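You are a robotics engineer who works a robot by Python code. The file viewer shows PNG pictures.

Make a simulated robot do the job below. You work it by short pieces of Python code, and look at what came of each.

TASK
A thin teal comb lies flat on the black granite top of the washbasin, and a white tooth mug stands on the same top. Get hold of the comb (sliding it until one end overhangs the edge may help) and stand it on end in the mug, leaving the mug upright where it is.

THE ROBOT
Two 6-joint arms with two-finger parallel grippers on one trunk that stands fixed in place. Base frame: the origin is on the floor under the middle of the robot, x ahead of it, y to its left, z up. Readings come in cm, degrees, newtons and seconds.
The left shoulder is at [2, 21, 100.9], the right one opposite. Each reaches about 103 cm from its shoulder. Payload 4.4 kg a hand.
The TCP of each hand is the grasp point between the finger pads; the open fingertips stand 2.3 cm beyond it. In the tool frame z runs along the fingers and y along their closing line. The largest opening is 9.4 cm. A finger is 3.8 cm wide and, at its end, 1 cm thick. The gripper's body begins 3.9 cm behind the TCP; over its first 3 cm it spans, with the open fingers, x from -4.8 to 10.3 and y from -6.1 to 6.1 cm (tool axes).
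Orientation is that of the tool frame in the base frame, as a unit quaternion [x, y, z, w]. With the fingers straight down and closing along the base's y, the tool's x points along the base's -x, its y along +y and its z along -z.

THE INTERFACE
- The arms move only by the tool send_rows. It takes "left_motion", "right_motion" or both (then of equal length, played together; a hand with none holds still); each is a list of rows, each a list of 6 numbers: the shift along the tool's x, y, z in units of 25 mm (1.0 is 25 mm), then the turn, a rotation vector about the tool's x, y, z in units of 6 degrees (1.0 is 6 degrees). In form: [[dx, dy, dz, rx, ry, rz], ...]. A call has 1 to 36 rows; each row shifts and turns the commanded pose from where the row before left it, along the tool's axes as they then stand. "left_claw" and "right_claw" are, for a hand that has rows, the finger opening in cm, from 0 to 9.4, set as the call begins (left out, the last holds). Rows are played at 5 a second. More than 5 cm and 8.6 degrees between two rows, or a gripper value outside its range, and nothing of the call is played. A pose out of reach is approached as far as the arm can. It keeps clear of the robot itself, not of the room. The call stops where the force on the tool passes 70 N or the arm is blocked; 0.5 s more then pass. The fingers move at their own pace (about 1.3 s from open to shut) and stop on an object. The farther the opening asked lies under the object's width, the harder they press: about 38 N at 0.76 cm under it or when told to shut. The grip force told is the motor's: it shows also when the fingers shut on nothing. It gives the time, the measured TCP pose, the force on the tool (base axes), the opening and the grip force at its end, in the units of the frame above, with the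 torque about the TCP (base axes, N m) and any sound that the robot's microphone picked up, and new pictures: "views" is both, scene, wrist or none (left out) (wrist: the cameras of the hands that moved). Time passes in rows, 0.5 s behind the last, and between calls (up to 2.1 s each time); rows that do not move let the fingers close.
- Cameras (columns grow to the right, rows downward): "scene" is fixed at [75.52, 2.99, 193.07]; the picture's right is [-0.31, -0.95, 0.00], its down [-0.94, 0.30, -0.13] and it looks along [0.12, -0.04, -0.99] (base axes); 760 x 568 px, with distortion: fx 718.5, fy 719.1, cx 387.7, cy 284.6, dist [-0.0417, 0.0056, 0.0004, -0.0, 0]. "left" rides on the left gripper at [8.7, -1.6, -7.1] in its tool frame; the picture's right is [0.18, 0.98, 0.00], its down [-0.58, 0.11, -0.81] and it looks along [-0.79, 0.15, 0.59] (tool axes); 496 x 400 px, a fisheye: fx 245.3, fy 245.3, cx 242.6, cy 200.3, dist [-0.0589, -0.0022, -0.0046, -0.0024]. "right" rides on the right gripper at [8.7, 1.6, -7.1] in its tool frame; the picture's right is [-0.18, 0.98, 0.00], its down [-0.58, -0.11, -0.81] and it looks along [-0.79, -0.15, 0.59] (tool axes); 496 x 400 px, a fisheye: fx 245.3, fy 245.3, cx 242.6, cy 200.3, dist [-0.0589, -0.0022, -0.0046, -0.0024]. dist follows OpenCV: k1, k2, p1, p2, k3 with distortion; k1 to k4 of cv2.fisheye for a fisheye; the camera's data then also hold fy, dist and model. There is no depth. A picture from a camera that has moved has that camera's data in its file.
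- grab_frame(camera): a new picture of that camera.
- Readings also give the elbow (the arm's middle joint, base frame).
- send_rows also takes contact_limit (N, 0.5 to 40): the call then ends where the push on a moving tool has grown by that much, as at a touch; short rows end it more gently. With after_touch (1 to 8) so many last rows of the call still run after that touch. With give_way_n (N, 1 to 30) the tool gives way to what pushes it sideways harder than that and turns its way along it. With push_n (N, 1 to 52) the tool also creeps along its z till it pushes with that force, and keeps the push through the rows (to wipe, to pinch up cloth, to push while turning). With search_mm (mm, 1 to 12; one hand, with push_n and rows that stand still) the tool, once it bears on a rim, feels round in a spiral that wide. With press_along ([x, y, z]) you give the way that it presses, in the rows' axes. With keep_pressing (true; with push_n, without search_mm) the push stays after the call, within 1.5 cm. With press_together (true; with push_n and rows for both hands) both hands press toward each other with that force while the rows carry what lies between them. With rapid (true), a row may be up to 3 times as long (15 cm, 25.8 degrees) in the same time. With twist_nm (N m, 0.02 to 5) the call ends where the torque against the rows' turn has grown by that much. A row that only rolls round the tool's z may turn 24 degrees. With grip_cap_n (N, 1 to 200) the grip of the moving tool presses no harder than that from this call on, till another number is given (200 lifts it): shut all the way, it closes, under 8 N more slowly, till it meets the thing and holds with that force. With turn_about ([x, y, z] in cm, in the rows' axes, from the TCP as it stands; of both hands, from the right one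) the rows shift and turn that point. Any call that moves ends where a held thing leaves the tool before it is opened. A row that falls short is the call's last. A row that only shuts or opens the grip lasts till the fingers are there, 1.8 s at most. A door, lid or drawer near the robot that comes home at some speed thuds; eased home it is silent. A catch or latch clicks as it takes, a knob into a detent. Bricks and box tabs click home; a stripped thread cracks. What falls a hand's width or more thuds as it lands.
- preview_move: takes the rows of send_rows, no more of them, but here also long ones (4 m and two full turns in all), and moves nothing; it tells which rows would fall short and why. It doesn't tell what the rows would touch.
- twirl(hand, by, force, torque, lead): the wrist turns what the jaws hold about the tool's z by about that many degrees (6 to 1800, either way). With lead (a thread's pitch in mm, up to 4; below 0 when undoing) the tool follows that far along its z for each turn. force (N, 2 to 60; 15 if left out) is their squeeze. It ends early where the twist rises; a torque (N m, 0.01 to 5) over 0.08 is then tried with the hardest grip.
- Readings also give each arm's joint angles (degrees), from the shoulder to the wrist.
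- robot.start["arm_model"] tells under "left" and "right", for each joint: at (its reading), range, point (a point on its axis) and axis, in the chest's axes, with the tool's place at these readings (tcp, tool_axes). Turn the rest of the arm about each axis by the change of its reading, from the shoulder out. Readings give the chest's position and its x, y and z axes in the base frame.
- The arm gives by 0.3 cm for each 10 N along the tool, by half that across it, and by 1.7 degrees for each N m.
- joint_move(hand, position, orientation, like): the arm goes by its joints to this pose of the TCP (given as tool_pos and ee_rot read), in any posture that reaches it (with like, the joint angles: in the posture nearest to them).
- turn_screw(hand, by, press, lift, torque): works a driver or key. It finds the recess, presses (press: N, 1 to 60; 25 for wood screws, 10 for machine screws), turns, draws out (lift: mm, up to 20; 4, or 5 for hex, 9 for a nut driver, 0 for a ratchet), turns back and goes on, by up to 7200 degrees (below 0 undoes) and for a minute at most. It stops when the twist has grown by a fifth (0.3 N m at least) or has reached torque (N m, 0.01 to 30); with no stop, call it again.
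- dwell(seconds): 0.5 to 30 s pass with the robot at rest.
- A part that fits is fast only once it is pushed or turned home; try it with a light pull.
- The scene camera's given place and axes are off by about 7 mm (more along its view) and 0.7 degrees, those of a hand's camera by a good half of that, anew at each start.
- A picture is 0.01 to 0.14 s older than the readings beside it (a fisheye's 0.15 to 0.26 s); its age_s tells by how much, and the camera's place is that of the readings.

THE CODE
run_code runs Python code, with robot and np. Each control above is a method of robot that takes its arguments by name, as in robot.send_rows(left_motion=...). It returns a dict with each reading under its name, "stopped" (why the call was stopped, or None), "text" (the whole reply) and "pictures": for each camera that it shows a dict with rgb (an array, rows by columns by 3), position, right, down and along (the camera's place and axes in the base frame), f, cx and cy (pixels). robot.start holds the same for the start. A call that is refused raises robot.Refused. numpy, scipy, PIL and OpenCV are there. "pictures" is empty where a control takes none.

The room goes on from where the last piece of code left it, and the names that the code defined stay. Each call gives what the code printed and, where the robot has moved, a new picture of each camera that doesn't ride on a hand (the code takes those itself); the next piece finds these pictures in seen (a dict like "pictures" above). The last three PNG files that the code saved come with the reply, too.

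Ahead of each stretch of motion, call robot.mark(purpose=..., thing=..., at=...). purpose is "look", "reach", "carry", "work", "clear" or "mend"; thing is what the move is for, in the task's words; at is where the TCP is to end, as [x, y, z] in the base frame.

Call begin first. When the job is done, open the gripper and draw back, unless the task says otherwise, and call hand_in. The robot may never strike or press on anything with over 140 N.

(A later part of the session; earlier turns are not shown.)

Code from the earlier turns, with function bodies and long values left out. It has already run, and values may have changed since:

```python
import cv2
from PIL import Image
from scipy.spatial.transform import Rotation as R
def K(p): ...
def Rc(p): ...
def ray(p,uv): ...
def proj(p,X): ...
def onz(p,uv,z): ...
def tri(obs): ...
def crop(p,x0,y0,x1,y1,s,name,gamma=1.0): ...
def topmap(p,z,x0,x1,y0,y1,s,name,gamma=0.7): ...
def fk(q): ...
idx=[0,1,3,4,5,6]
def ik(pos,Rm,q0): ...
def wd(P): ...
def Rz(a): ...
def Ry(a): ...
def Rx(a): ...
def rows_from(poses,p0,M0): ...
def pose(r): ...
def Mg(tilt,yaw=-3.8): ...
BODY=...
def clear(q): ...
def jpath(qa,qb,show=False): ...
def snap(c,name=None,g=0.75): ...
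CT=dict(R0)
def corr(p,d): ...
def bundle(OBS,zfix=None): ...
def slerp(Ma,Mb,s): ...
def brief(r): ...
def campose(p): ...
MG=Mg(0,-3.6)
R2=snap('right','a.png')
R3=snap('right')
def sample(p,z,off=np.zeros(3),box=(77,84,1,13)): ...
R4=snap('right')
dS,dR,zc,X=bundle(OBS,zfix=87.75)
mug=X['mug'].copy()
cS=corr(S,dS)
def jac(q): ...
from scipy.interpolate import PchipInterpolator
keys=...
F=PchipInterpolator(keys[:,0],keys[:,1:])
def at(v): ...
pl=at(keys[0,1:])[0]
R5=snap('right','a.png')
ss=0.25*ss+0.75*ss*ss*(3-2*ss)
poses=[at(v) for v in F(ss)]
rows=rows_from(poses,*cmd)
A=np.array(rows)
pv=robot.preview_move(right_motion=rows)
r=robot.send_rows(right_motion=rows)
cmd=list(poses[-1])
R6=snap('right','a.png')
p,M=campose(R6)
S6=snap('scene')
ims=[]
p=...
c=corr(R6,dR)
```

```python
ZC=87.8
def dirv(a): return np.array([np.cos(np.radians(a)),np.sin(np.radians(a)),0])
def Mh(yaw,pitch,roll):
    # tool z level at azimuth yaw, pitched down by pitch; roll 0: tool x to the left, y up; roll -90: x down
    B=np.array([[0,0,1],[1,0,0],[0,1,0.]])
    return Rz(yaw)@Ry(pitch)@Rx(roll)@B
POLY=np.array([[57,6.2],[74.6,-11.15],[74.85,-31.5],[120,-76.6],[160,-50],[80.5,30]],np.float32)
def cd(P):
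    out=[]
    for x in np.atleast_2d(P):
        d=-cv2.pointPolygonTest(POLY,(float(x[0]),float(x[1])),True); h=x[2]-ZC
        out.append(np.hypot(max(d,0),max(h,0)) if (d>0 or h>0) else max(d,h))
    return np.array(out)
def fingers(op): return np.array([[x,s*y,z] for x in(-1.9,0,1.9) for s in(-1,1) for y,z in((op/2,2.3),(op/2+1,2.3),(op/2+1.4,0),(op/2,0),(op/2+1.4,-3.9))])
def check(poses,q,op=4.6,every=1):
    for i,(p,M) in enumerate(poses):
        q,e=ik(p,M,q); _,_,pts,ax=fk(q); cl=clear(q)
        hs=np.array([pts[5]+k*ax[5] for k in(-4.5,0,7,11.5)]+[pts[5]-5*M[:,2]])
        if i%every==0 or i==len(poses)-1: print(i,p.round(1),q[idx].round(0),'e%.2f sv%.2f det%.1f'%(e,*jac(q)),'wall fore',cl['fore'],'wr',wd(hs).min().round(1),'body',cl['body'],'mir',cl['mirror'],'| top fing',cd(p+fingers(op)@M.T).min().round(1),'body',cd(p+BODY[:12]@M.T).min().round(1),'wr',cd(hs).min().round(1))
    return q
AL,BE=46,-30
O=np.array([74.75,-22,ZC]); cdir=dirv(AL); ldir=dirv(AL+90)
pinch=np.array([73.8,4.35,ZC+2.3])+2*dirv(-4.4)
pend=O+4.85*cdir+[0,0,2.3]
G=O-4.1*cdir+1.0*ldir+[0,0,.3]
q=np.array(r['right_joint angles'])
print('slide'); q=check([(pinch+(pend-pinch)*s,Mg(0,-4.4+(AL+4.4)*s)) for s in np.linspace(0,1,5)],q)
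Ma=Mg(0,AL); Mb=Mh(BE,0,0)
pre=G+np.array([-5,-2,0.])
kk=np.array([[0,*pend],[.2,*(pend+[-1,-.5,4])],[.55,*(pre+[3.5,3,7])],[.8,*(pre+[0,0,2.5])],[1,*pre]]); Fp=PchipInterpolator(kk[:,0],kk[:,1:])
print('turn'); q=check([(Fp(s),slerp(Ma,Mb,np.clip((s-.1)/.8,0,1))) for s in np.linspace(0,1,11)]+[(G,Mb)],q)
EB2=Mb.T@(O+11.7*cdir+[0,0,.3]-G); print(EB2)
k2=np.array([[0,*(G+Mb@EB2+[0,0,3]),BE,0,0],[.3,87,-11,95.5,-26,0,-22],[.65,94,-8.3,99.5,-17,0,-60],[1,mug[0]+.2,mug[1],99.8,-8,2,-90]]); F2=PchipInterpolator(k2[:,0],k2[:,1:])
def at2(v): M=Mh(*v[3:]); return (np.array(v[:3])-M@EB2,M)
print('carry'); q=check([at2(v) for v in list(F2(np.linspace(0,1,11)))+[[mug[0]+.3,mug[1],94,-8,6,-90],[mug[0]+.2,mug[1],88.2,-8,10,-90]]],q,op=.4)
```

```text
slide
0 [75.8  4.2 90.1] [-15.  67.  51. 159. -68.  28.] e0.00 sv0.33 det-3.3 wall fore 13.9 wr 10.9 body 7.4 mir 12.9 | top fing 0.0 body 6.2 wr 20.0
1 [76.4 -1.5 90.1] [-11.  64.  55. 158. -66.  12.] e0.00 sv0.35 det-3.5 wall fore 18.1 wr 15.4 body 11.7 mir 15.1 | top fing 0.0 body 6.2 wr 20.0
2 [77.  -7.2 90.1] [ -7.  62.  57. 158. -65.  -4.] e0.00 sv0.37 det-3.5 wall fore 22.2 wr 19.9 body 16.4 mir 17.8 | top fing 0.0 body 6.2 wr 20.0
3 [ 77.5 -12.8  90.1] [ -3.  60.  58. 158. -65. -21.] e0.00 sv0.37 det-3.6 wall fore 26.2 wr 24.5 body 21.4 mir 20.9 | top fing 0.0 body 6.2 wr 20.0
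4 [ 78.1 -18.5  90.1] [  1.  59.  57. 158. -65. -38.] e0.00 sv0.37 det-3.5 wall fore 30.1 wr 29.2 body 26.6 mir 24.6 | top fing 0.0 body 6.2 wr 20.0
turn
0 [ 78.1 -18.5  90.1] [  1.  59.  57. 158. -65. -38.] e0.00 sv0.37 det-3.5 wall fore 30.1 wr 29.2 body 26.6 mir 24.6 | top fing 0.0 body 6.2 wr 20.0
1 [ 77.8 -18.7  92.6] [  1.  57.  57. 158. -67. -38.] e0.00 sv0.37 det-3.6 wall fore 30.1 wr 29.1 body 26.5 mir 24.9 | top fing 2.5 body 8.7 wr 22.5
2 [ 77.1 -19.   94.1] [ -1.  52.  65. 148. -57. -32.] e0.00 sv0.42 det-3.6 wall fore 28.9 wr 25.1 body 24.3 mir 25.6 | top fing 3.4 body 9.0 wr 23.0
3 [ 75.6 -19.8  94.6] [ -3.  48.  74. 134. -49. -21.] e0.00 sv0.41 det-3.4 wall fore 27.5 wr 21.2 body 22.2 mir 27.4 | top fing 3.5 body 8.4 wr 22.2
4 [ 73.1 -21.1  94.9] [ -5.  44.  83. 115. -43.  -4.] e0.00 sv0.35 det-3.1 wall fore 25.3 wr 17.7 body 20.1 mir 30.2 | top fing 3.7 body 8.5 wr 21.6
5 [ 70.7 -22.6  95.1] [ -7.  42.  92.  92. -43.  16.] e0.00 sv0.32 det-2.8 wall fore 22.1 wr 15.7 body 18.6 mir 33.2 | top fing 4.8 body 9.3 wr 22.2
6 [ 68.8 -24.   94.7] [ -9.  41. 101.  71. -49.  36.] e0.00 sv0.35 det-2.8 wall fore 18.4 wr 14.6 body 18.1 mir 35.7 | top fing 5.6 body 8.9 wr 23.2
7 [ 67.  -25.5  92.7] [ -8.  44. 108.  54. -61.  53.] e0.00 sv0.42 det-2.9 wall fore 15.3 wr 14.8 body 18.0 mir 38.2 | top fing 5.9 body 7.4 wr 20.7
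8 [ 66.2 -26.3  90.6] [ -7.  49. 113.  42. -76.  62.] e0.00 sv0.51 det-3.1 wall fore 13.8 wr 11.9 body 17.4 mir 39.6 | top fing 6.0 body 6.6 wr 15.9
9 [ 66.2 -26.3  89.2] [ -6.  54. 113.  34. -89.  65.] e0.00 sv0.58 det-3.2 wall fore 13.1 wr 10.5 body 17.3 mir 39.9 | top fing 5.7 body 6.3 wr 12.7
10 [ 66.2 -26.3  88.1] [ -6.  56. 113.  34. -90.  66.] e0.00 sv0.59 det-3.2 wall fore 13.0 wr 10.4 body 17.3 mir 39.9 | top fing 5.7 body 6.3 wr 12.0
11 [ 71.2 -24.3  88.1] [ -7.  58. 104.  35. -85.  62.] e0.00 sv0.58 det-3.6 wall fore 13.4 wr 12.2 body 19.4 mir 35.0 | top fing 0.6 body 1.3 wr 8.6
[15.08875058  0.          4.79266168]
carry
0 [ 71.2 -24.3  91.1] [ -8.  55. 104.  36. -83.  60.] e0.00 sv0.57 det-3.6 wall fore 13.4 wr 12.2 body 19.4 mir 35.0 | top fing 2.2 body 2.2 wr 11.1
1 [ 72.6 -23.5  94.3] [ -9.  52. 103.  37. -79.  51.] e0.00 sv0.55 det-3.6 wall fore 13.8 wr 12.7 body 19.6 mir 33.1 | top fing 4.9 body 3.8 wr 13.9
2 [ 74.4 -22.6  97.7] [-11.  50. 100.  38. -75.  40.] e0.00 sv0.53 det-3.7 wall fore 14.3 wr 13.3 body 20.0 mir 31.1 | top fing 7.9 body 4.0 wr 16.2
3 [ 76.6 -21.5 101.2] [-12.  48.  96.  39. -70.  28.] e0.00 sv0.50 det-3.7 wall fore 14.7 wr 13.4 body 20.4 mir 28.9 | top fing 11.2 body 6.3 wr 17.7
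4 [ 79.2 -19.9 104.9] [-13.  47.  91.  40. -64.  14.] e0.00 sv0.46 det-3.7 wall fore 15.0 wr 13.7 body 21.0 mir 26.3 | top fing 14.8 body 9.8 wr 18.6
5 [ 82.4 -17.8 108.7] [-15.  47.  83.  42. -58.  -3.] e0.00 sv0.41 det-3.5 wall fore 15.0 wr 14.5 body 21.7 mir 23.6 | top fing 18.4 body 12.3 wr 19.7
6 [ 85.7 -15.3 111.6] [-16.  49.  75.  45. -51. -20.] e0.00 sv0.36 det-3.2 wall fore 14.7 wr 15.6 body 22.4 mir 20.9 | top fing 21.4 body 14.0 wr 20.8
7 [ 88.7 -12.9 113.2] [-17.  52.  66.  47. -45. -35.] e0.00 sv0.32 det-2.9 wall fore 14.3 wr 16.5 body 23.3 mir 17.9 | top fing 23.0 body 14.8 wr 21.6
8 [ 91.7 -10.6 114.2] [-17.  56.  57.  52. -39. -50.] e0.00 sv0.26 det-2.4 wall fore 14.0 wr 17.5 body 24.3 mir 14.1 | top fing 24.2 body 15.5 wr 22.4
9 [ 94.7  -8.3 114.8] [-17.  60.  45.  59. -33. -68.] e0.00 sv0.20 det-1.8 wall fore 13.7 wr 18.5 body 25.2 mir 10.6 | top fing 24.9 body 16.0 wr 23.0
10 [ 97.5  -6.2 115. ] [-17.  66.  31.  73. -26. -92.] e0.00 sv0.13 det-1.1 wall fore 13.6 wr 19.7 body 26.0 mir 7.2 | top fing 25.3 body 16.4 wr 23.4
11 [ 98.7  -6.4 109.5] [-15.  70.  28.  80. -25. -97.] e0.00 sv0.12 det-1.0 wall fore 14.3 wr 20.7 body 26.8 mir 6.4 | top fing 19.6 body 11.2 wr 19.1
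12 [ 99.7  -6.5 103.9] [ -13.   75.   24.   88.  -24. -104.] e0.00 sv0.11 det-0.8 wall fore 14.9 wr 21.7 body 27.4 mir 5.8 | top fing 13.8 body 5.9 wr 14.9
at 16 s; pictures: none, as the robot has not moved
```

```python
p,M=campose(R6); cmd=[(p+np.array(r['right_tool_pos']))/2,M]
MG=Mg(0,-4.4); pg=pinch+[0,0,0.2]
poses=[]
for s in np.linspace(0,1,10)[1:]:
    a=1-(1-s)**2.5; b=s*s*(3-2*s)
    poses.append((cmd[0]+(pg-cmd[0])*np.array([a,a,b]),slerp(cmd[1],MG,a)))
robot.mark(purpose='mend',thing='comb',at=pinch.round(1).tolist())
r=robot.send_rows(right_motion=rows_from(poses,*cmd),right_claw=4.6); brief(r); cmd=list(poses[-1])
R7=snap('right'); p,M=campose(R7); print(p.round(2),cmd[0],np.degrees(R.from_matrix(M@MG.T).as_rotvec()).round(2))
crop(R7,160,20,340,260,4,'c.png',0.7)
```

```text
t 18.1
stopped None
right_tool_pos [75.94, 4.32, 90.2]
right_ee_rot [0.999, -0.037, 0.004, -0.003]
right_wrist_force [-0.3, 0.5, 1.2]
right_torque [0.0, -0.02, 0.0]
right_opening 4.54
right_grasp_force 0.1
right_joint angles [-14.6, 67.2, 0.0, 51.5, 159.2, -67.5, 27.9]
["right joints allow a turn about the tool's z of: [140.0, -200.0]"]
[75.82  4.34 90.16] [75.7941055   4.19656194 90.3       ] [ 0.27 -0.47  0.21]
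at 18 s; pictures: scene, c.png
```

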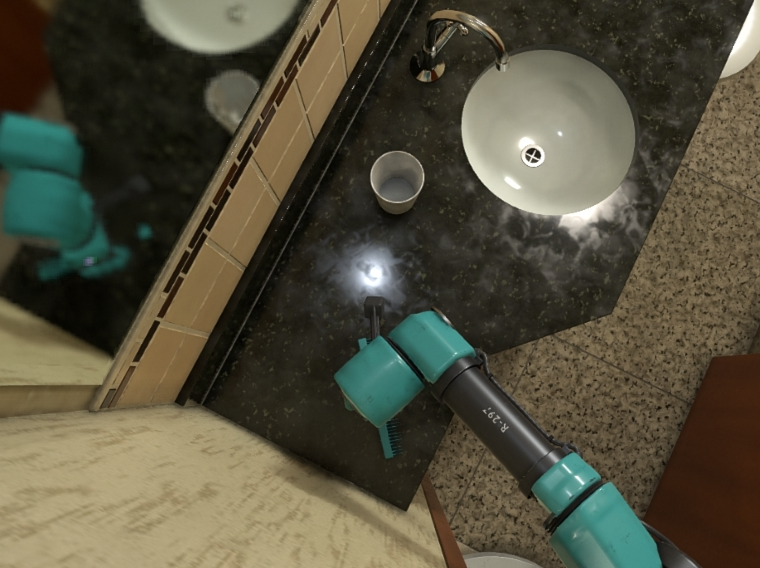

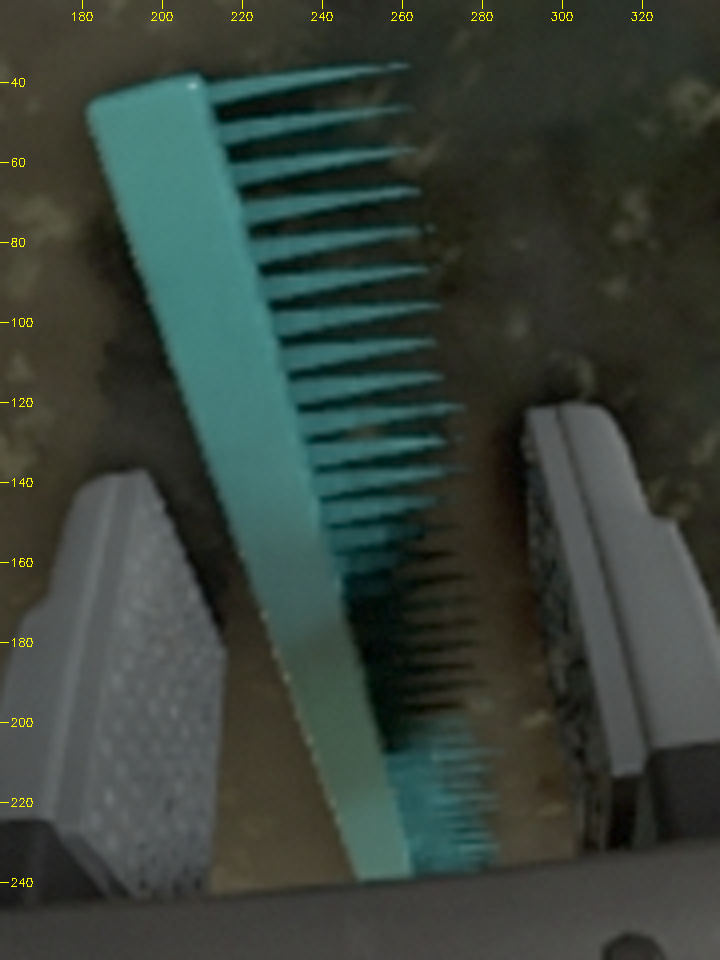

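```python
cmd=[np.array([75.85,4.3,90.18]),M]
poses=[(np.array([75.85,4.3,90.1]),MG)]*5
r=robot.send_rows(right_motion=rows_from(poses,*cmd),right_claw=0,grip_cap_n=10,push_n=2); brief(r); cmd=list(poses[-1])
R8=snap('right'); p,M=campose(R8); print(p.round(2),cmd[0],np.degrees(R.from_matrix(M@MG.T).as_rotvec()).round(2))
crop(R8,160,20,340,260,4,'c.png',0.7)
```

```text
t 19.4
stopped None
right_tool_pos [75.95, 4.34, 90.2]
right_ee_rot [0.999, -0.039, -0.004, 0.0]
right_wrist_force [-0.9, 0.4, 0.2]
right_torque [-0.03, -0.02, -0.01]
right_opening 3.13
right_grasp_force 10.3
right_joint angles [-14.7, 67.7, 0.0, 50.3, 159.3, -69.1, 28.0]
["right joints allow a turn about the tool's z of: [140.0, -200.0]"]
[75.9   4.42 90.19] [75.85  4.3  90.1 ] [-0.15  0.62 -0.09]
at 19 s; pictures: scene, c.png
```

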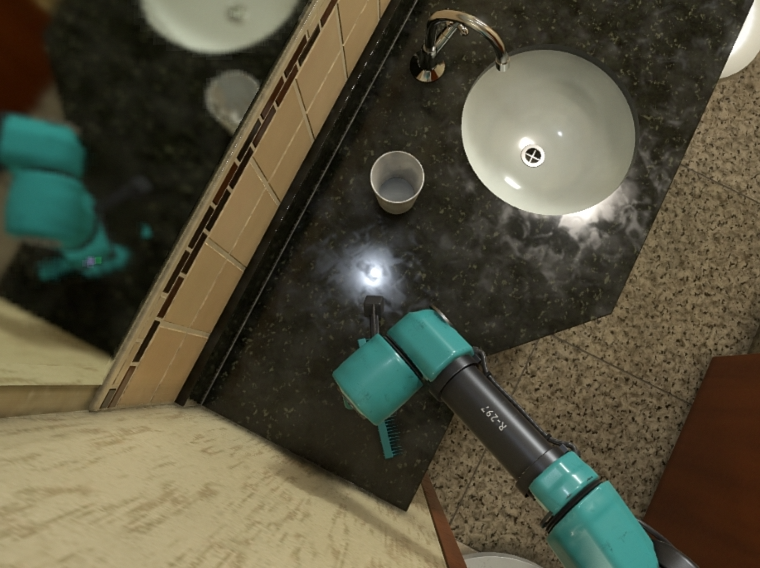

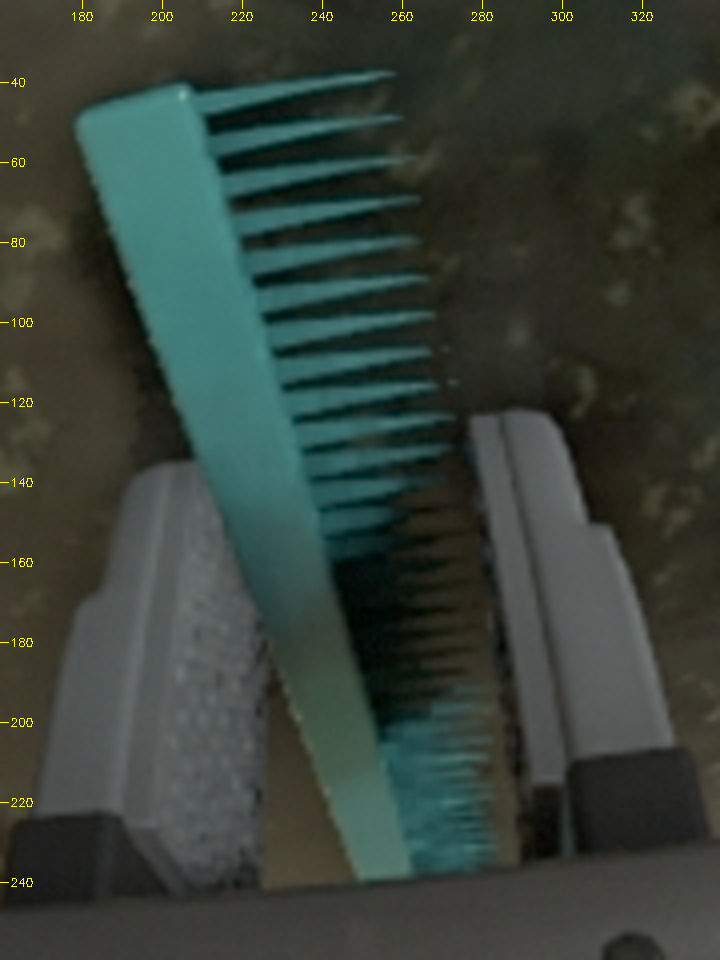

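```python
cmd=[np.array([75.9,4.35,90.15]),slerp(MG,M,0.4)]
pend[2]=90.15
ss=np.linspace(0,1,21)[1:]; ss=0.25*ss+0.75*ss*ss*(3-2*ss)
poses=[(cmd[0]+(pend-cmd[0])*s+[1.8*np.sin(np.pi*s),0,0],Mg(0,-4.4+(AL+4.4)*s)) for s in ss]
robot.mark(purpose='work',thing='comb',at=pend.round(1).tolist())
r=robot.send_rows(right_motion=rows_from(poses,*cmd),push_n=2); brief(r); cmd=list(poses[-1])
R9=snap('right','a.png'); p,M=campose(R9); print(p.round(2),cmd[0],np.degrees(R.from_matrix(M@cmd[1].T).as_rotvec()).round(2))
topmap(corr(R9,dR),87.9,66,88,-30,-8,40,'b.png');
```

```text
t 23.8
stopped None
right_tool_pos [78.07, -18.59, 90.27]
right_ee_rot [0.921, 0.39, 0.001, 0.0]
right_wrist_force [-0.2, 0.3, -0.1]
right_torque [0.02, -0.03, 0.02]
right_opening 3.12
right_grasp_force 10.6
right_joint angles [1.5, 58.5, 0.0, 57.7, 157.8, -64.9, -37.7]
["right joints allow a turn about the tool's z of: [210.0, -130.0]"]
[ 77.97 -18.59  90.18] [ 78.1190931  -18.51120197  90.15      ] [ 0.03 -0.1  -0.11]
at 24 s; pictures: scene, a.png, b.png
```

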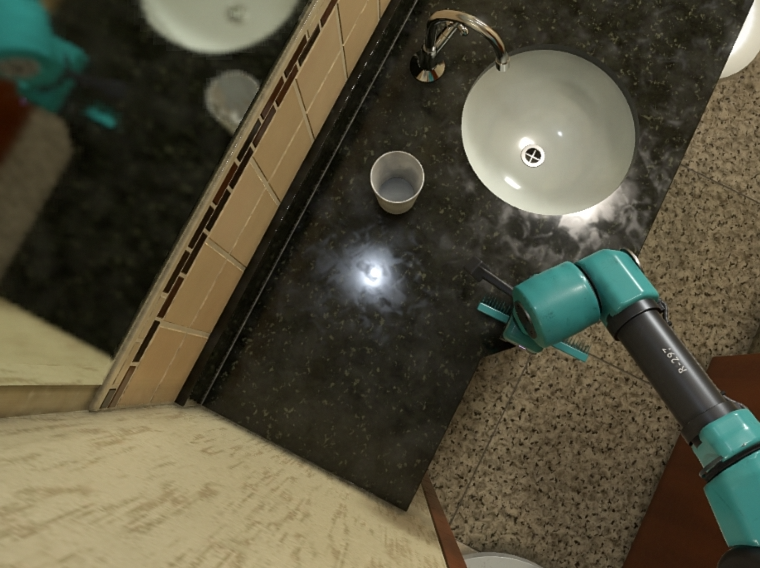

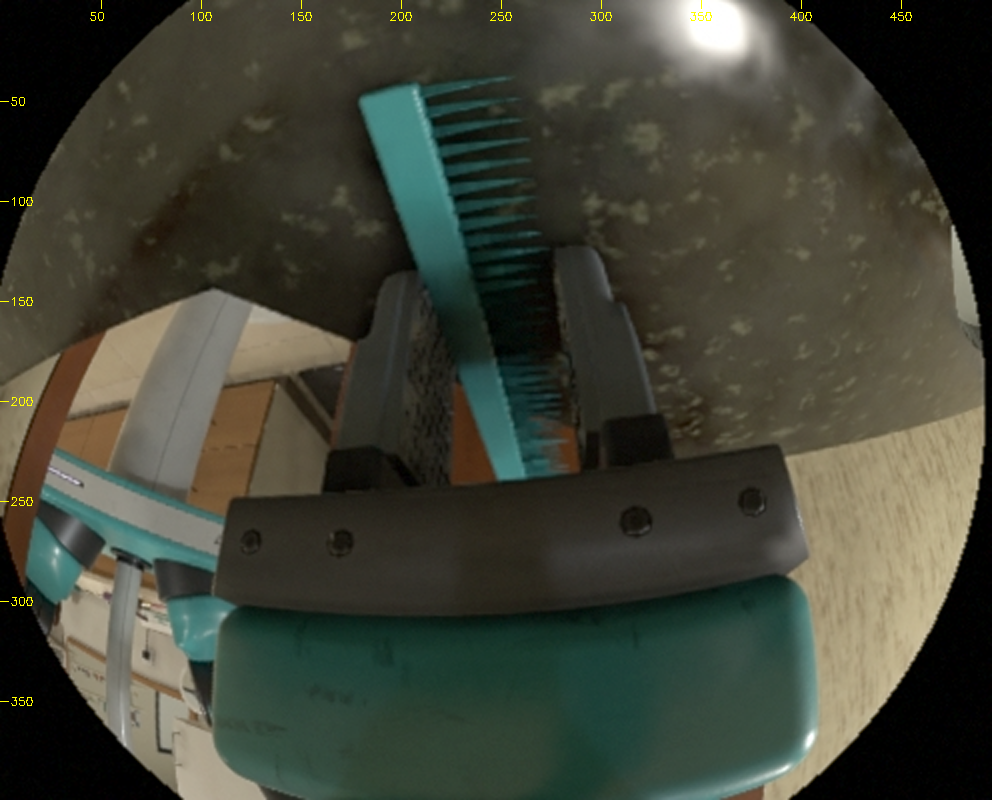

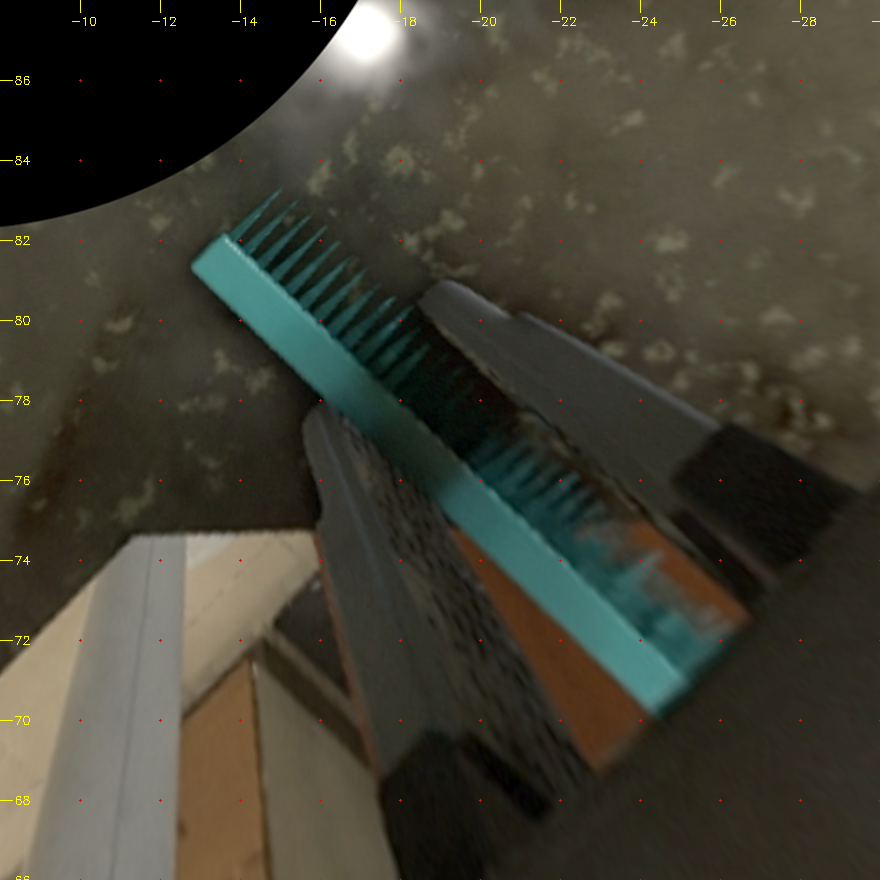

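```python
S9=seen['scene']
topmap(corr(S9,dS),87.9,66,88,-32,-8,40,'b.png');
```

```text
at 24 s; pictures: b.png
```

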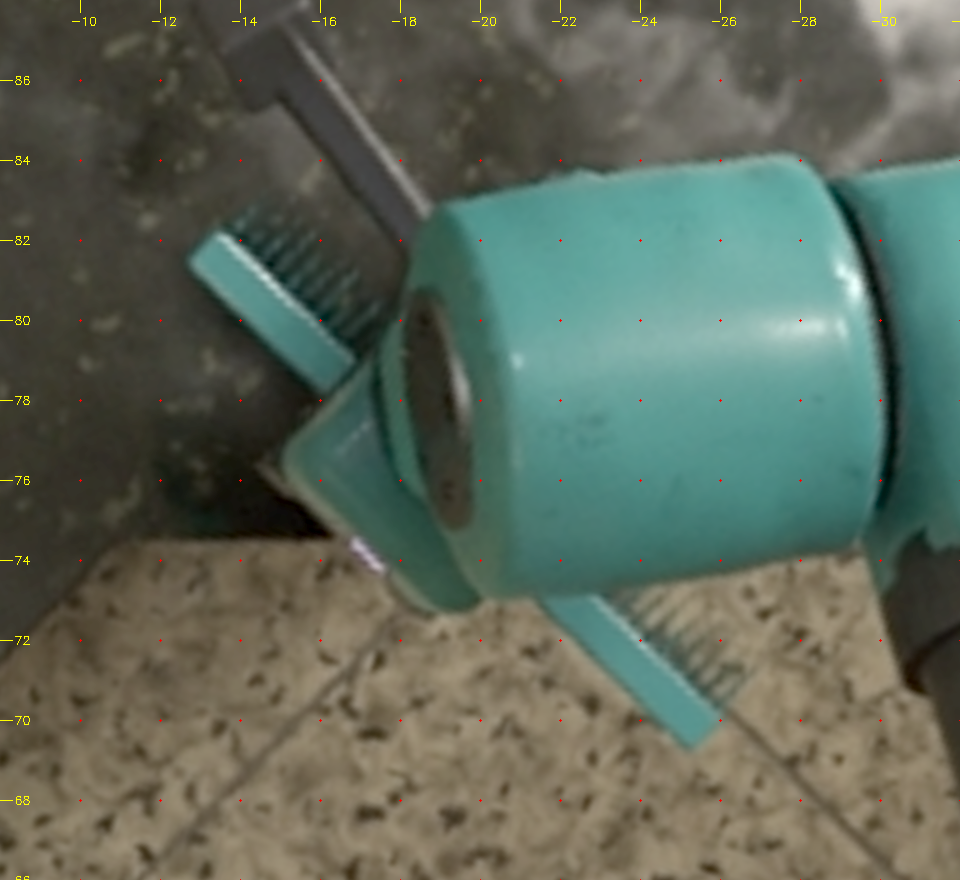

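```python
from scipy.spatial import cKDTree
near=np.array([69.2,-25.42,88.0])
CP=np.array([near+a*cdir-b*ldir for a in np.linspace(0,17.7,60) for b in np.linspace(0,3.2,9)])
def boxd(P,lo,hi): return np.linalg.norm(np.maximum(0,np.maximum(np.array(lo)-P,P-np.array(hi))),axis=1).min()
def combd(p,M,op):
    P=(CP-p)@M
    return min(boxd(P,[-1.9,op/2,-3.9],[1.9,op/2+1.4,2.3]),boxd(P,[-1.9,-op/2-1.4,-3.9],[1.9,-op/2,2.3]),boxd(P,[-4.8,-6.1,-12],[4,6.1,-3.9]),boxd(P,[4,-.5,-12],[12,3.5,-3.9]))
G=np.array([71.05,-24.35,88.15]); pre=G+[-3.8,-.6,0]
cmd=[np.array([78.05,-18.56,90.2]),Ma]
kk=np.array([[0,*cmd[0]],[.17,77.6,-18.8,93.8],[.42,70.5,-22,95.3],[.62,64.8,-24.8,93.3],[.8,64.2,-25.3,89.6],[1,*pre]]); Fp=PchipInterpolator(kk[:,0],kk[:,1:])
def sm(s): s=np.clip(s,0,1); return .4*s+.6*s*s*(3-2*s)
poses=[(cmd[0],Ma)]*3+[(Fp(s),slerp(Ma,Mb,sm((s-.1)/.75))) for s in np.linspace(0,1,22)[1:]]
print([round(float(combd(p,M,5.0)),1) for p,M in poses])
check(poses,np.array(r['right_joint angles']),5.0,2)
rows=rows_from(poses,*cmd); A=np.array(rows); print(np.linalg.norm(A[:,:3],axis=1).max()*2.5,np.linalg.norm(A[:,3:],axis=1).max()*6)
print(robot.preview_move(right_motion=rows)['text'])
```

```text
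[0.9, 0.9, 0.9, 1.5, 2.5, 3.2, 3.5, 3.8, 4.0, 4.2, 4.3, 4.2, 4.0, 3.9, 3.8, 3.5, 3.0, 2.6, 2.4, 2.5, 2.4, 2.3, 2.3, 2.3]
0 [ 78.  -18.6  90.2] [  1.  59.  57. 158. -65. -38.] e0.00 sv0.37 det-3.5 wall fore 30.2 wr 29.1 body 26.6 mir 24.6 | top fing 0.1 body 6.3 wr 20.1
2 [ 78.  -18.6  90.2] [  1.  59.  57. 158. -65. -38.] e0.00 sv0.37 det-3.5 wall fore 30.2 wr 29.1 body 26.6 mir 24.6 | top fing 0.1 body 6.3 wr 20.1
4 [ 77.9 -18.6  92.6] [  1.  57.  57. 158. -67. -38.] e0.00 sv0.37 det-3.6 wall fore 30.1 wr 29.1 body 26.5 mir 24.8 | top fing 2.5 body 8.7 wr 22.5
6 [ 77.4 -18.9  94. ] [ -0.  54.  62. 153. -62. -35.] e0.00 sv0.40 det-3.6 wall fore 29.5 wr 26.8 body 25.2 mir 25.3 | top fing 3.5 body 9.4 wr 23.4
8 [ 75.1 -19.9  94.8] [ -2.  48.  73. 140. -51. -26.] e0.00 sv0.43 det-3.5 wall fore 28.5 wr 22.5 body 22.6 mir 27.7 | top fing 3.8 body 9.3 wr 23.3
10 [ 71.7 -21.4  95.3] [ -4.  43.  85. 119. -43.  -7.] e0.00 sv0.36 det-3.1 wall fore 26.1 wr 17.7 body 19.7 mir 31.3 | top fing 4.9 body 9.9 wr 23.0
12 [ 68.6 -22.9  95.1] [ -7.  40.  96.  90. -43.  20.] e0.00 sv0.32 det-2.7 wall fore 21.3 wr 15.3 body 17.5 mir 34.8 | top fing 6.3 body 9.8 wr 23.5
14 [ 65.6 -24.4  94. ] [ -9.  40. 108.  63. -54.  46.] e0.00 sv0.38 det-2.7 wall fore 15.6 wr 14.7 body 16.8 mir 38.3 | top fing 8.0 body 9.3 wr 23.8
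16 [ 64.5 -25.   92.4] [-10.  45. 114.  48. -70.  59.] e0.00 sv0.47 det-2.9 wall fore 12.9 wr 11.2 body 15.6 mir 39.8 | top fing 8.1 body 8.5 wr 19.1
18 [ 64.2 -25.3  90.2] [ -8.  51. 116.  39. -84.  65.] e0.00 sv0.55 det-3.0 wall fore 12.0 wr 9.3 body 15.3 mir 40.5 | top fing 7.8 body 7.7 wr 14.6
20 [ 64.5 -25.3  89. ] [ -7.  54. 116.  35. -92.  67.] e0.00 sv0.59 det-3.1 wall fore 11.8 wr 8.8 body 15.5 mir 40.4 | top fing 7.3 body 7.5 wr 12.8
22 [ 66.1 -25.1  88.3] [ -7.  56. 113.  35. -90.  66.] e0.00 sv0.59 det-3.2 wall fore 11.9 wr 9.4 body 16.4 mir 39.2 | top fing 5.7 body 6.2 wr 11.4
23 [ 67.2 -25.   88.2] [ -7.  56. 111.  35. -89.  65.] e0.00 sv0.59 det-3.3 wall fore 12.1 wr 9.9 body 17.1 mir 38.2 | top fing 4.6 body 5.3 wr 10.7
1.9291746772397824 7.472948685312225
every row is in reach
at 24 s; pictures: scene
```

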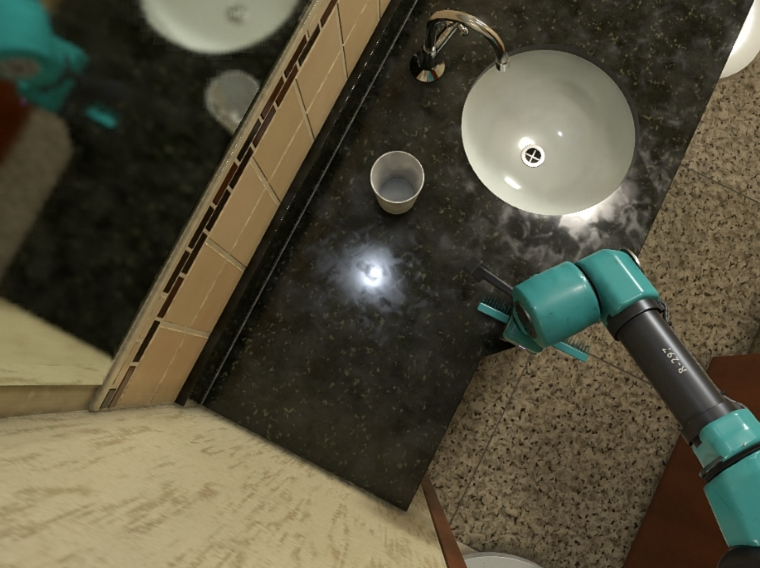

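```python
robot.mark(purpose='reach',thing='comb',at=G.round(1).tolist())
r=robot.send_rows(right_motion=rows,right_claw=5.0); brief(r); cmd=list(poses[-1])
R10=snap('right','a.png'); p,M=campose(R10); print(p.round(2),cmd[0],np.degrees(R.from_matrix(M@cmd[1].T).as_rotvec()).round(2))
S10=snap('scene'); topmap(corr(S10,dS),88.0,58,86,-34,-6,34,'b.png');
```

```text
t 29.5
stopped None
right_tool_pos [67.13, -24.92, 88.13]
right_ee_rot [0.613, 0.353, 0.351, 0.613]
right_wrist_force [0.6, -1.2, -0.4]
right_torque [0.0, 0.02, 0.0]
right_opening 5.02
right_grasp_force 0.0
right_joint angles [-7.0, 56.4, 0.0, 110.6, 35.1, -89.2, 64.9]
["right joints allow a turn about the tool's z of: [100.0, -230.0]"]
[ 67.04 -24.94  88.22] [ 67.25 -24.95  88.15] [ 0.05  0.15 -0.27]
at 30 s; pictures: scene, a.png, b.png
```

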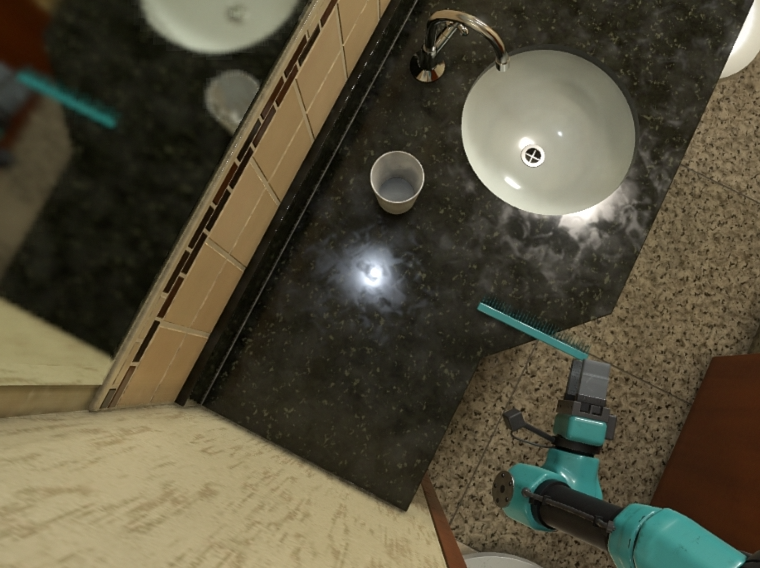

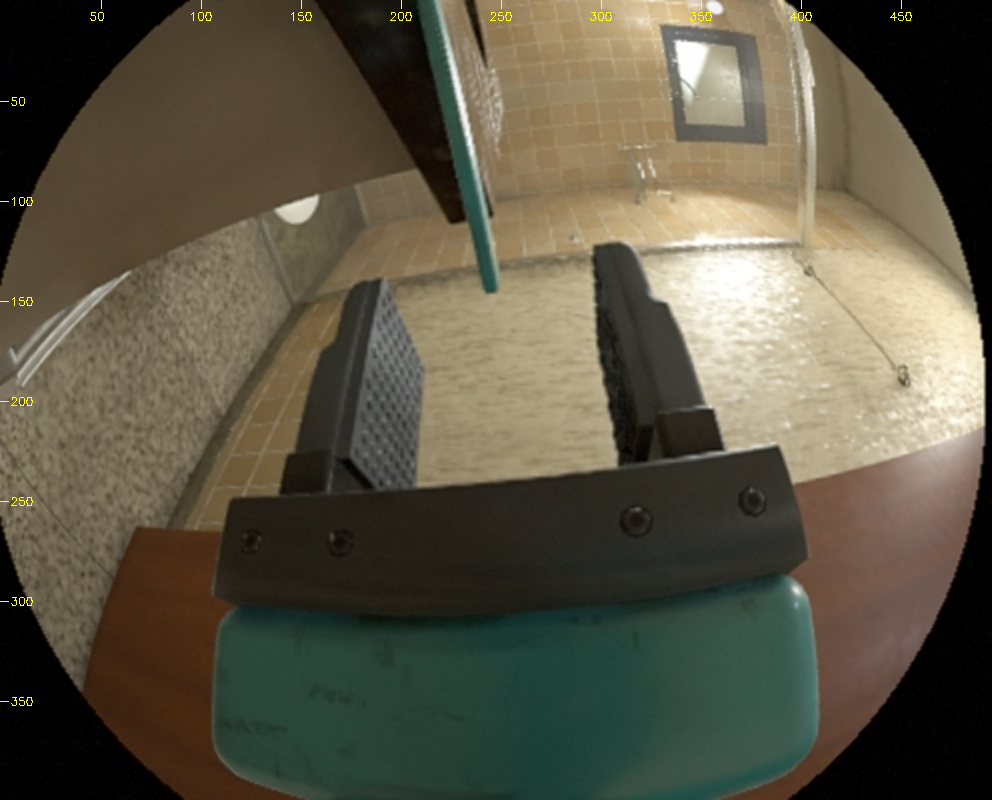

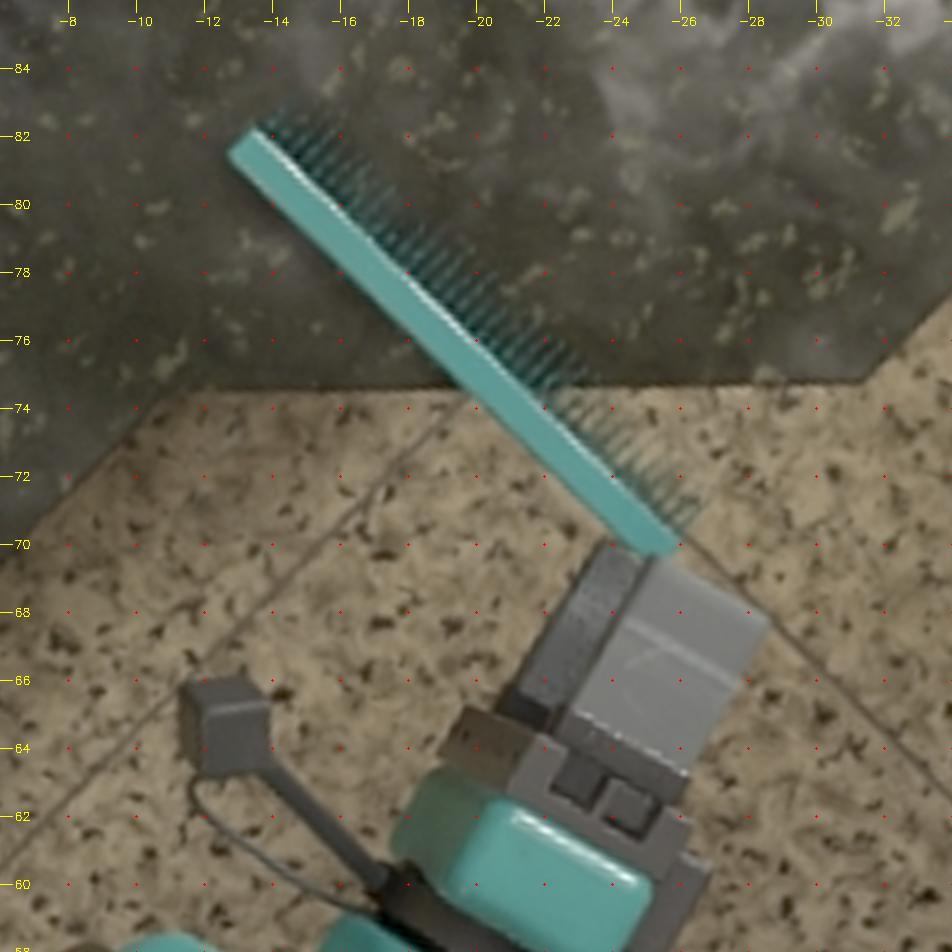

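```python
crop(R10,175,90,315,200,8,'a.png',0.8)
ct=corr(CT,dR); pt=np.array([67.1,-24.93,88.17])
for a in(0,2,5):
    t=M.T@(near+a*cdir-pt)
    print(t.round(2),[proj(ct,[t[0],y,t[2]])[0].round(1) for y in(-.4,-.2,0,.2,.4)])
print(proj(ct,[[1.9,-2.5,2.3],[1.9,2.5,2.3],[-1.9,-2.5,2.3]]).round(1))
```

```text
[ 0.64 -0.16  2.06] [array([239.3, 150.9]), array([243.2, 150.3]), array([247.1, 149.7]), array([251. , 149.2]), array([255. , 148.7])]
[ 2.58 -0.16  2.54] [array([231.2, 114.8]), array([235.4, 114.1]), array([239.6, 113.4]), array([243.8, 112.7]), array([248.1, 112.1])]
[ 5.49 -0.16  3.25] [array([217.6,  55.2]), array([222.1,  54.3]), array([226.6,  53.4]), array([231.2,  52.5]), array([235.7,  51.7])]
[[192.7 136.2]
 [294.4 120.8]
 [213.3 184.1]]
at 30 s; pictures: a.png
```

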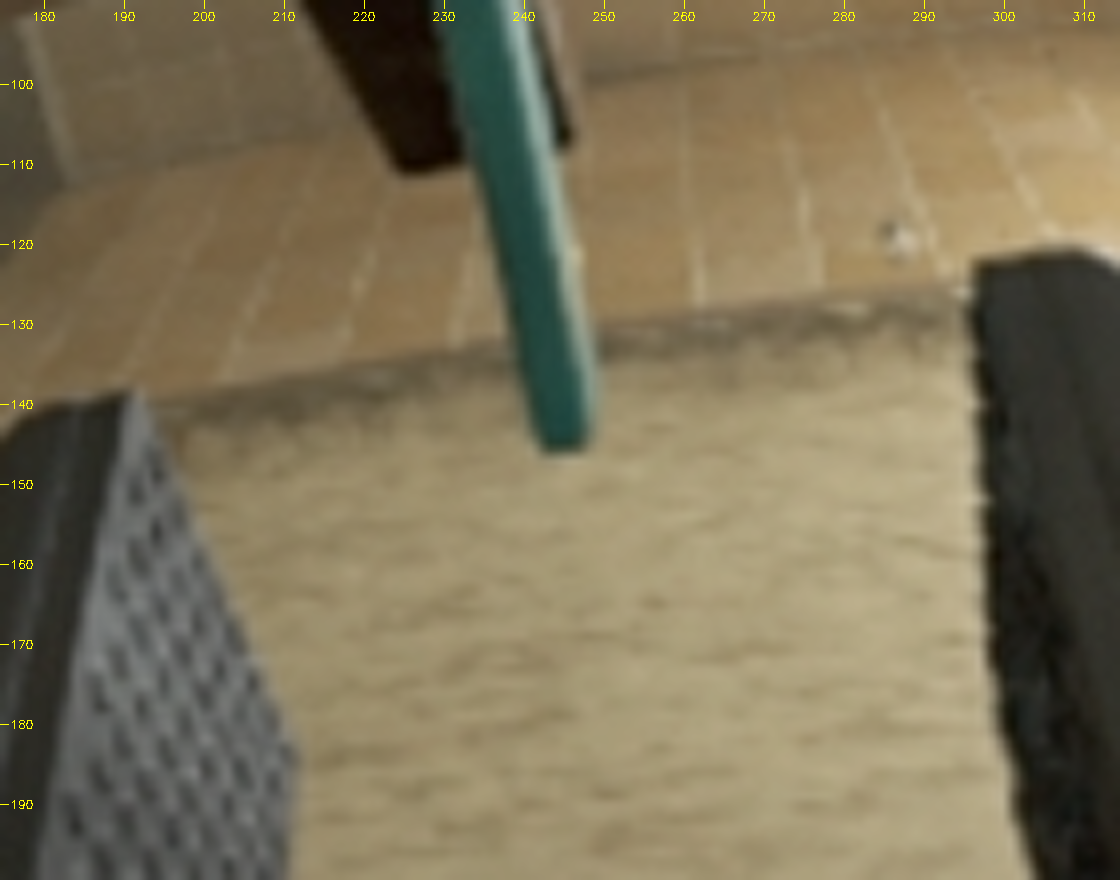

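```python
poses=[(cmd[0]+(G-cmd[0])*s,Mb) for s in(.15,.42,.7,.9,1)]
r=robot.send_rows(right_motion=rows_from(poses,*cmd),right_claw=2.0); brief(r); cmd=list(poses[-1])
assert r['stopped'] is None and np.linalg.norm(r['right_wrist_force'])<4
r=robot.send_rows(right_motion=[[0]*6],right_claw=0,grip_cap_n=30); brief(r)
R11=snap('right','a.png'); p,M=campose(R11); print(p.round(2),cmd[0],np.degrees(R.from_matrix(M@cmd[1].T).as_rotvec()).round(2))
S11=snap('scene'); topmap(corr(S11,dS),88.0,58,86,-34,-6,34,'b.png');
```

```text
t 31.1
stopped None
right_tool_pos [70.93, -24.34, 88.21]
right_ee_rot [0.612, 0.354, 0.352, 0.613]
right_wrist_force [0.2, -0.8, 0.1]
right_torque [-0.02, 0.0, 0.03]
right_opening 2.97
right_grasp_force 0.2
right_joint angles [-7.0, 58.0, 0.0, 104.0, 35.0, -85.1, 61.9]
["right joints allow a turn about the tool's z of: [110.0, -230.0]"]
t 32.0
stopped None
right_tool_pos [70.93, -24.32, 88.23]
right_ee_rot [0.613, 0.354, 0.353, 0.612]
right_wrist_force [-1.0, -0.5, 1.0]
right_torque [0.05, -0.03, -0.03]
right_opening 0.33
right_grasp_force 30.1
right_joint angles [-7.0, 58.0, 0.0, 104.0, 35.0, -85.1, 62.0]
["right joints allow a turn about the tool's z of: [110.0, -230.0]"]
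[ 70.76 -24.2   88.09] [ 71.05 -24.35  88.15] [-0.08  0.01 -0.07]
at 32 s; pictures: scene, a.png, b.png
```

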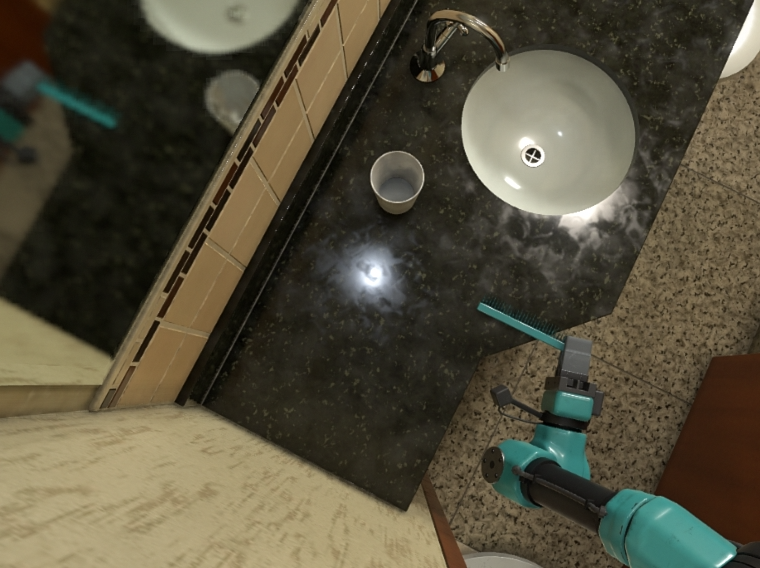

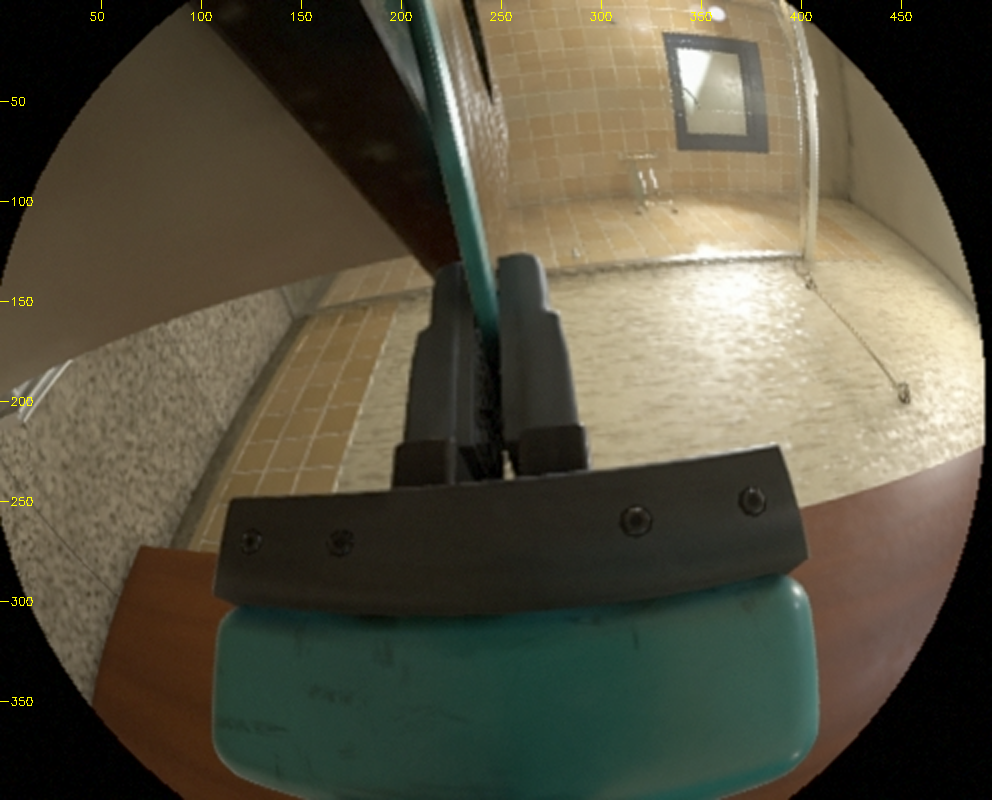

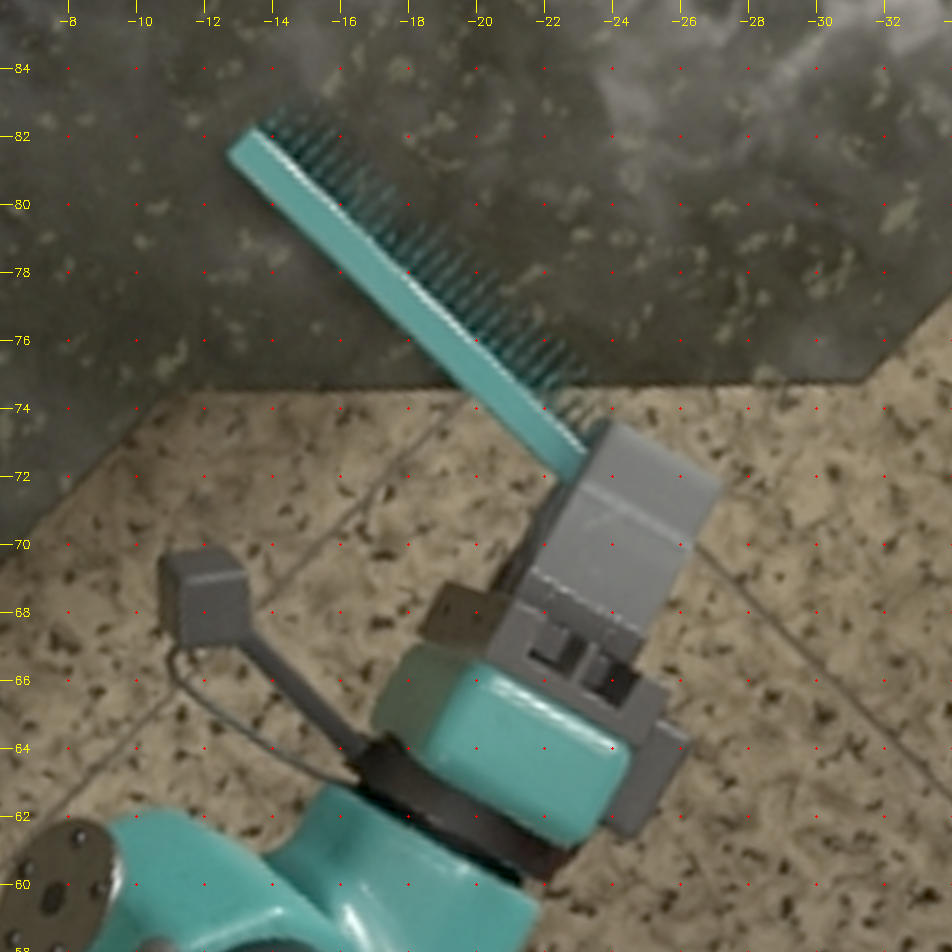

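```python
cmd=[np.array([70.9,-24.3,88.17]),Mb]
E0=np.array([82.58,-13.84,88.17]); EB2=Mb.T@(E0-cmd[0]); print(EB2)
YW=-7; fw=dirv(YW); rt=dirv(YW-90)
Eh=mug+0.2*fw+0.4*rt; Eh[2]=99.8
Ef=mug+0.3*fw+0.6*rt; Ef[2]=88.3
k2=np.array([[0,*E0,BE,0,0],[.13,*(E0+[.3,.1,3.6]),BE,0,0],[.4,87,-11.3,96.3,-25.5,0,-22],[.7,94,-8.8,99.7,-16.5,1,-56],[1,*Eh,YW,3,-82]]); F2=PchipInterpolator(k2[:,0],k2[:,1:])
ss=np.linspace(0,1,27)[1:]; ss=0.35*ss+0.65*ss*ss*(3-2*ss)
poses=[at2(v) for v in F2(ss)]
q=check(poses,np.array(r['right_joint angles']),.4,2)
check([at2([*(Eh+(Ef-Eh)*s),YW,3+7*s,-82]) for s in(.33,.66,1)],q,.4)
rows=rows_from(poses,*cmd); A=np.array(rows); print(np.linalg.norm(A[:,:3],axis=1).max()*2.5,np.linalg.norm(A[:,3:],axis=1).max()*6)
print(robot.preview_move(right_motion=rows_from(poses+[at2([*(Eh+(Ef-Eh)*s),YW,3+7*s,-82]) for s in(.25,.5,.75,1)],*cmd))['text'])
```

```text
[14.89862572  0.          4.88517672]
0 [ 70.9 -24.3  88.7] [ -7.  57. 104.  35. -85.  62.] e0.00 sv0.58 det-3.6 wall fore 13.3 wr 12.0 body 19.2 mir 35.2 | top fing 0.9 body 1.6 wr 9.1
2 [ 71.  -24.3  90.1] [ -8.  56. 105.  36. -84.  61.] e0.00 sv0.57 det-3.6 wall fore 13.3 wr 12.1 body 19.3 mir 35.1 | top fing 1.4 body 1.7 wr 10.3
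4 [ 71.2 -24.2  91.8] [ -8.  54. 105.  36. -83.  60.] e0.00 sv0.57 det-3.6 wall fore 13.4 wr 12.2 body 19.4 mir 34.9 | top fing 2.8 body 2.8 wr 11.7
6 [ 72.  -23.9  94.2] [ -9.  52. 104.  37. -80.  55.] e0.00 sv0.55 det-3.6 wall fore 13.7 wr 12.6 body 19.6 mir 34.0 | top fing 5.0 body 4.3 wr 13.9
8 [ 74.  -23.   97.9] [-10.  49. 101.  38. -75.  43.] e0.00 sv0.53 det-3.7 wall fore 14.4 wr 13.3 body 20.0 mir 31.7 | top fing 8.1 body 4.4 wr 16.5
10 [ 76.6 -21.7 101.8] [-12.  47.  96.  39. -69.  28.] e0.00 sv0.49 det-3.7 wall fore 14.9 wr 13.7 body 20.5 mir 29.0 | top fing 11.8 body 7.0 wr 18.4
12 [ 79.7 -20.  105.9] [-13.  46.  90.  40. -62.  12.] e0.00 sv0.45 det-3.6 wall fore 15.4 wr 14.3 body 21.3 mir 26.2 | top fing 15.7 body 10.8 wr 19.3
14 [ 83.5 -17.8 109.7] [-15.  47.  81.  42. -54.  -6.] e0.00 sv0.39 det-3.4 wall fore 15.6 wr 15.6 body 22.3 mir 23.1 | top fing 19.4 body 13.1 wr 20.4
16 [ 87.1 -15.5 112.1] [-15.  49.  72.  46. -47. -23.] e0.00 sv0.33 det-3.0 wall fore 15.6 wr 17.0 body 23.4 mir 20.3 | top fing 21.9 body 14.4 wr 21.4
18 [ 90.3 -13.4 113.3] [-16.  53.  63.  49. -40. -37.] e0.00 sv0.28 det-2.5 wall fore 15.5 wr 18.4 body 24.5 mir 17.1 | top fing 23.1 body 15.0 wr 22.0
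20 [ 93.1 -11.6 114.1] [-16.  56.  53.  54. -34. -51.] e0.00 sv0.23 det-2.0 wall fore 15.4 wr 19.6 body 25.5 mir 13.9 | top fing 24.0 body 15.5 wr 22.7
22 [ 95.3 -10.1 114.5] [-16.  60.  45.  61. -29. -65.] e0.00 sv0.18 det-1.5 wall fore 15.4 wr 20.6 body 26.5 mir 11.4 | top fing 24.5 body 15.8 wr 23.1
24 [ 96.8  -9.1 114.7] [-15.  63.  37.  68. -25. -77.] e0.00 sv0.14 det-1.2 wall fore 15.6 wr 21.4 body 27.3 mir 9.7 | top fing 24.8 body 16.0 wr 23.3
25 [ 97.4  -8.8 114.8] [-15.  64.  35.  72. -24. -82.] e0.00 sv0.13 det-1.1 wall fore 15.6 wr 21.6 body 27.4 mir 9.1 | top fing 24.8 body 16.1 wr 23.4
0 [ 98.   -8.9 111.1] [-14.  66.  34.  73. -23. -83.] e0.00 sv0.13 det-1.1 wall fore 16.0 wr 22.2 body 27.8 mir 8.8 | top fing 21.1 body 12.7 wr 20.5
1 [ 98.6  -9.1 107.5] [-13.  69.  32.  76. -23. -85.] e0.00 sv0.12 det-1.0 wall fore 16.3 wr 22.9 body 28.0 mir 8.5 | top fing 17.3 body 9.2 wr 17.6
2 [ 99.3  -9.2 103.7] [-11.  72.  30.  80. -22. -89.] e0.00 sv0.11 det-0.9 wall fore 16.7 wr 23.6 body 28.3 mir 8.2 | top fing 13.5 body 5.6 wr 14.6
2.9416760175591032 6.344316627297727
every row is in reach
at 32 s; pictures: scene
```

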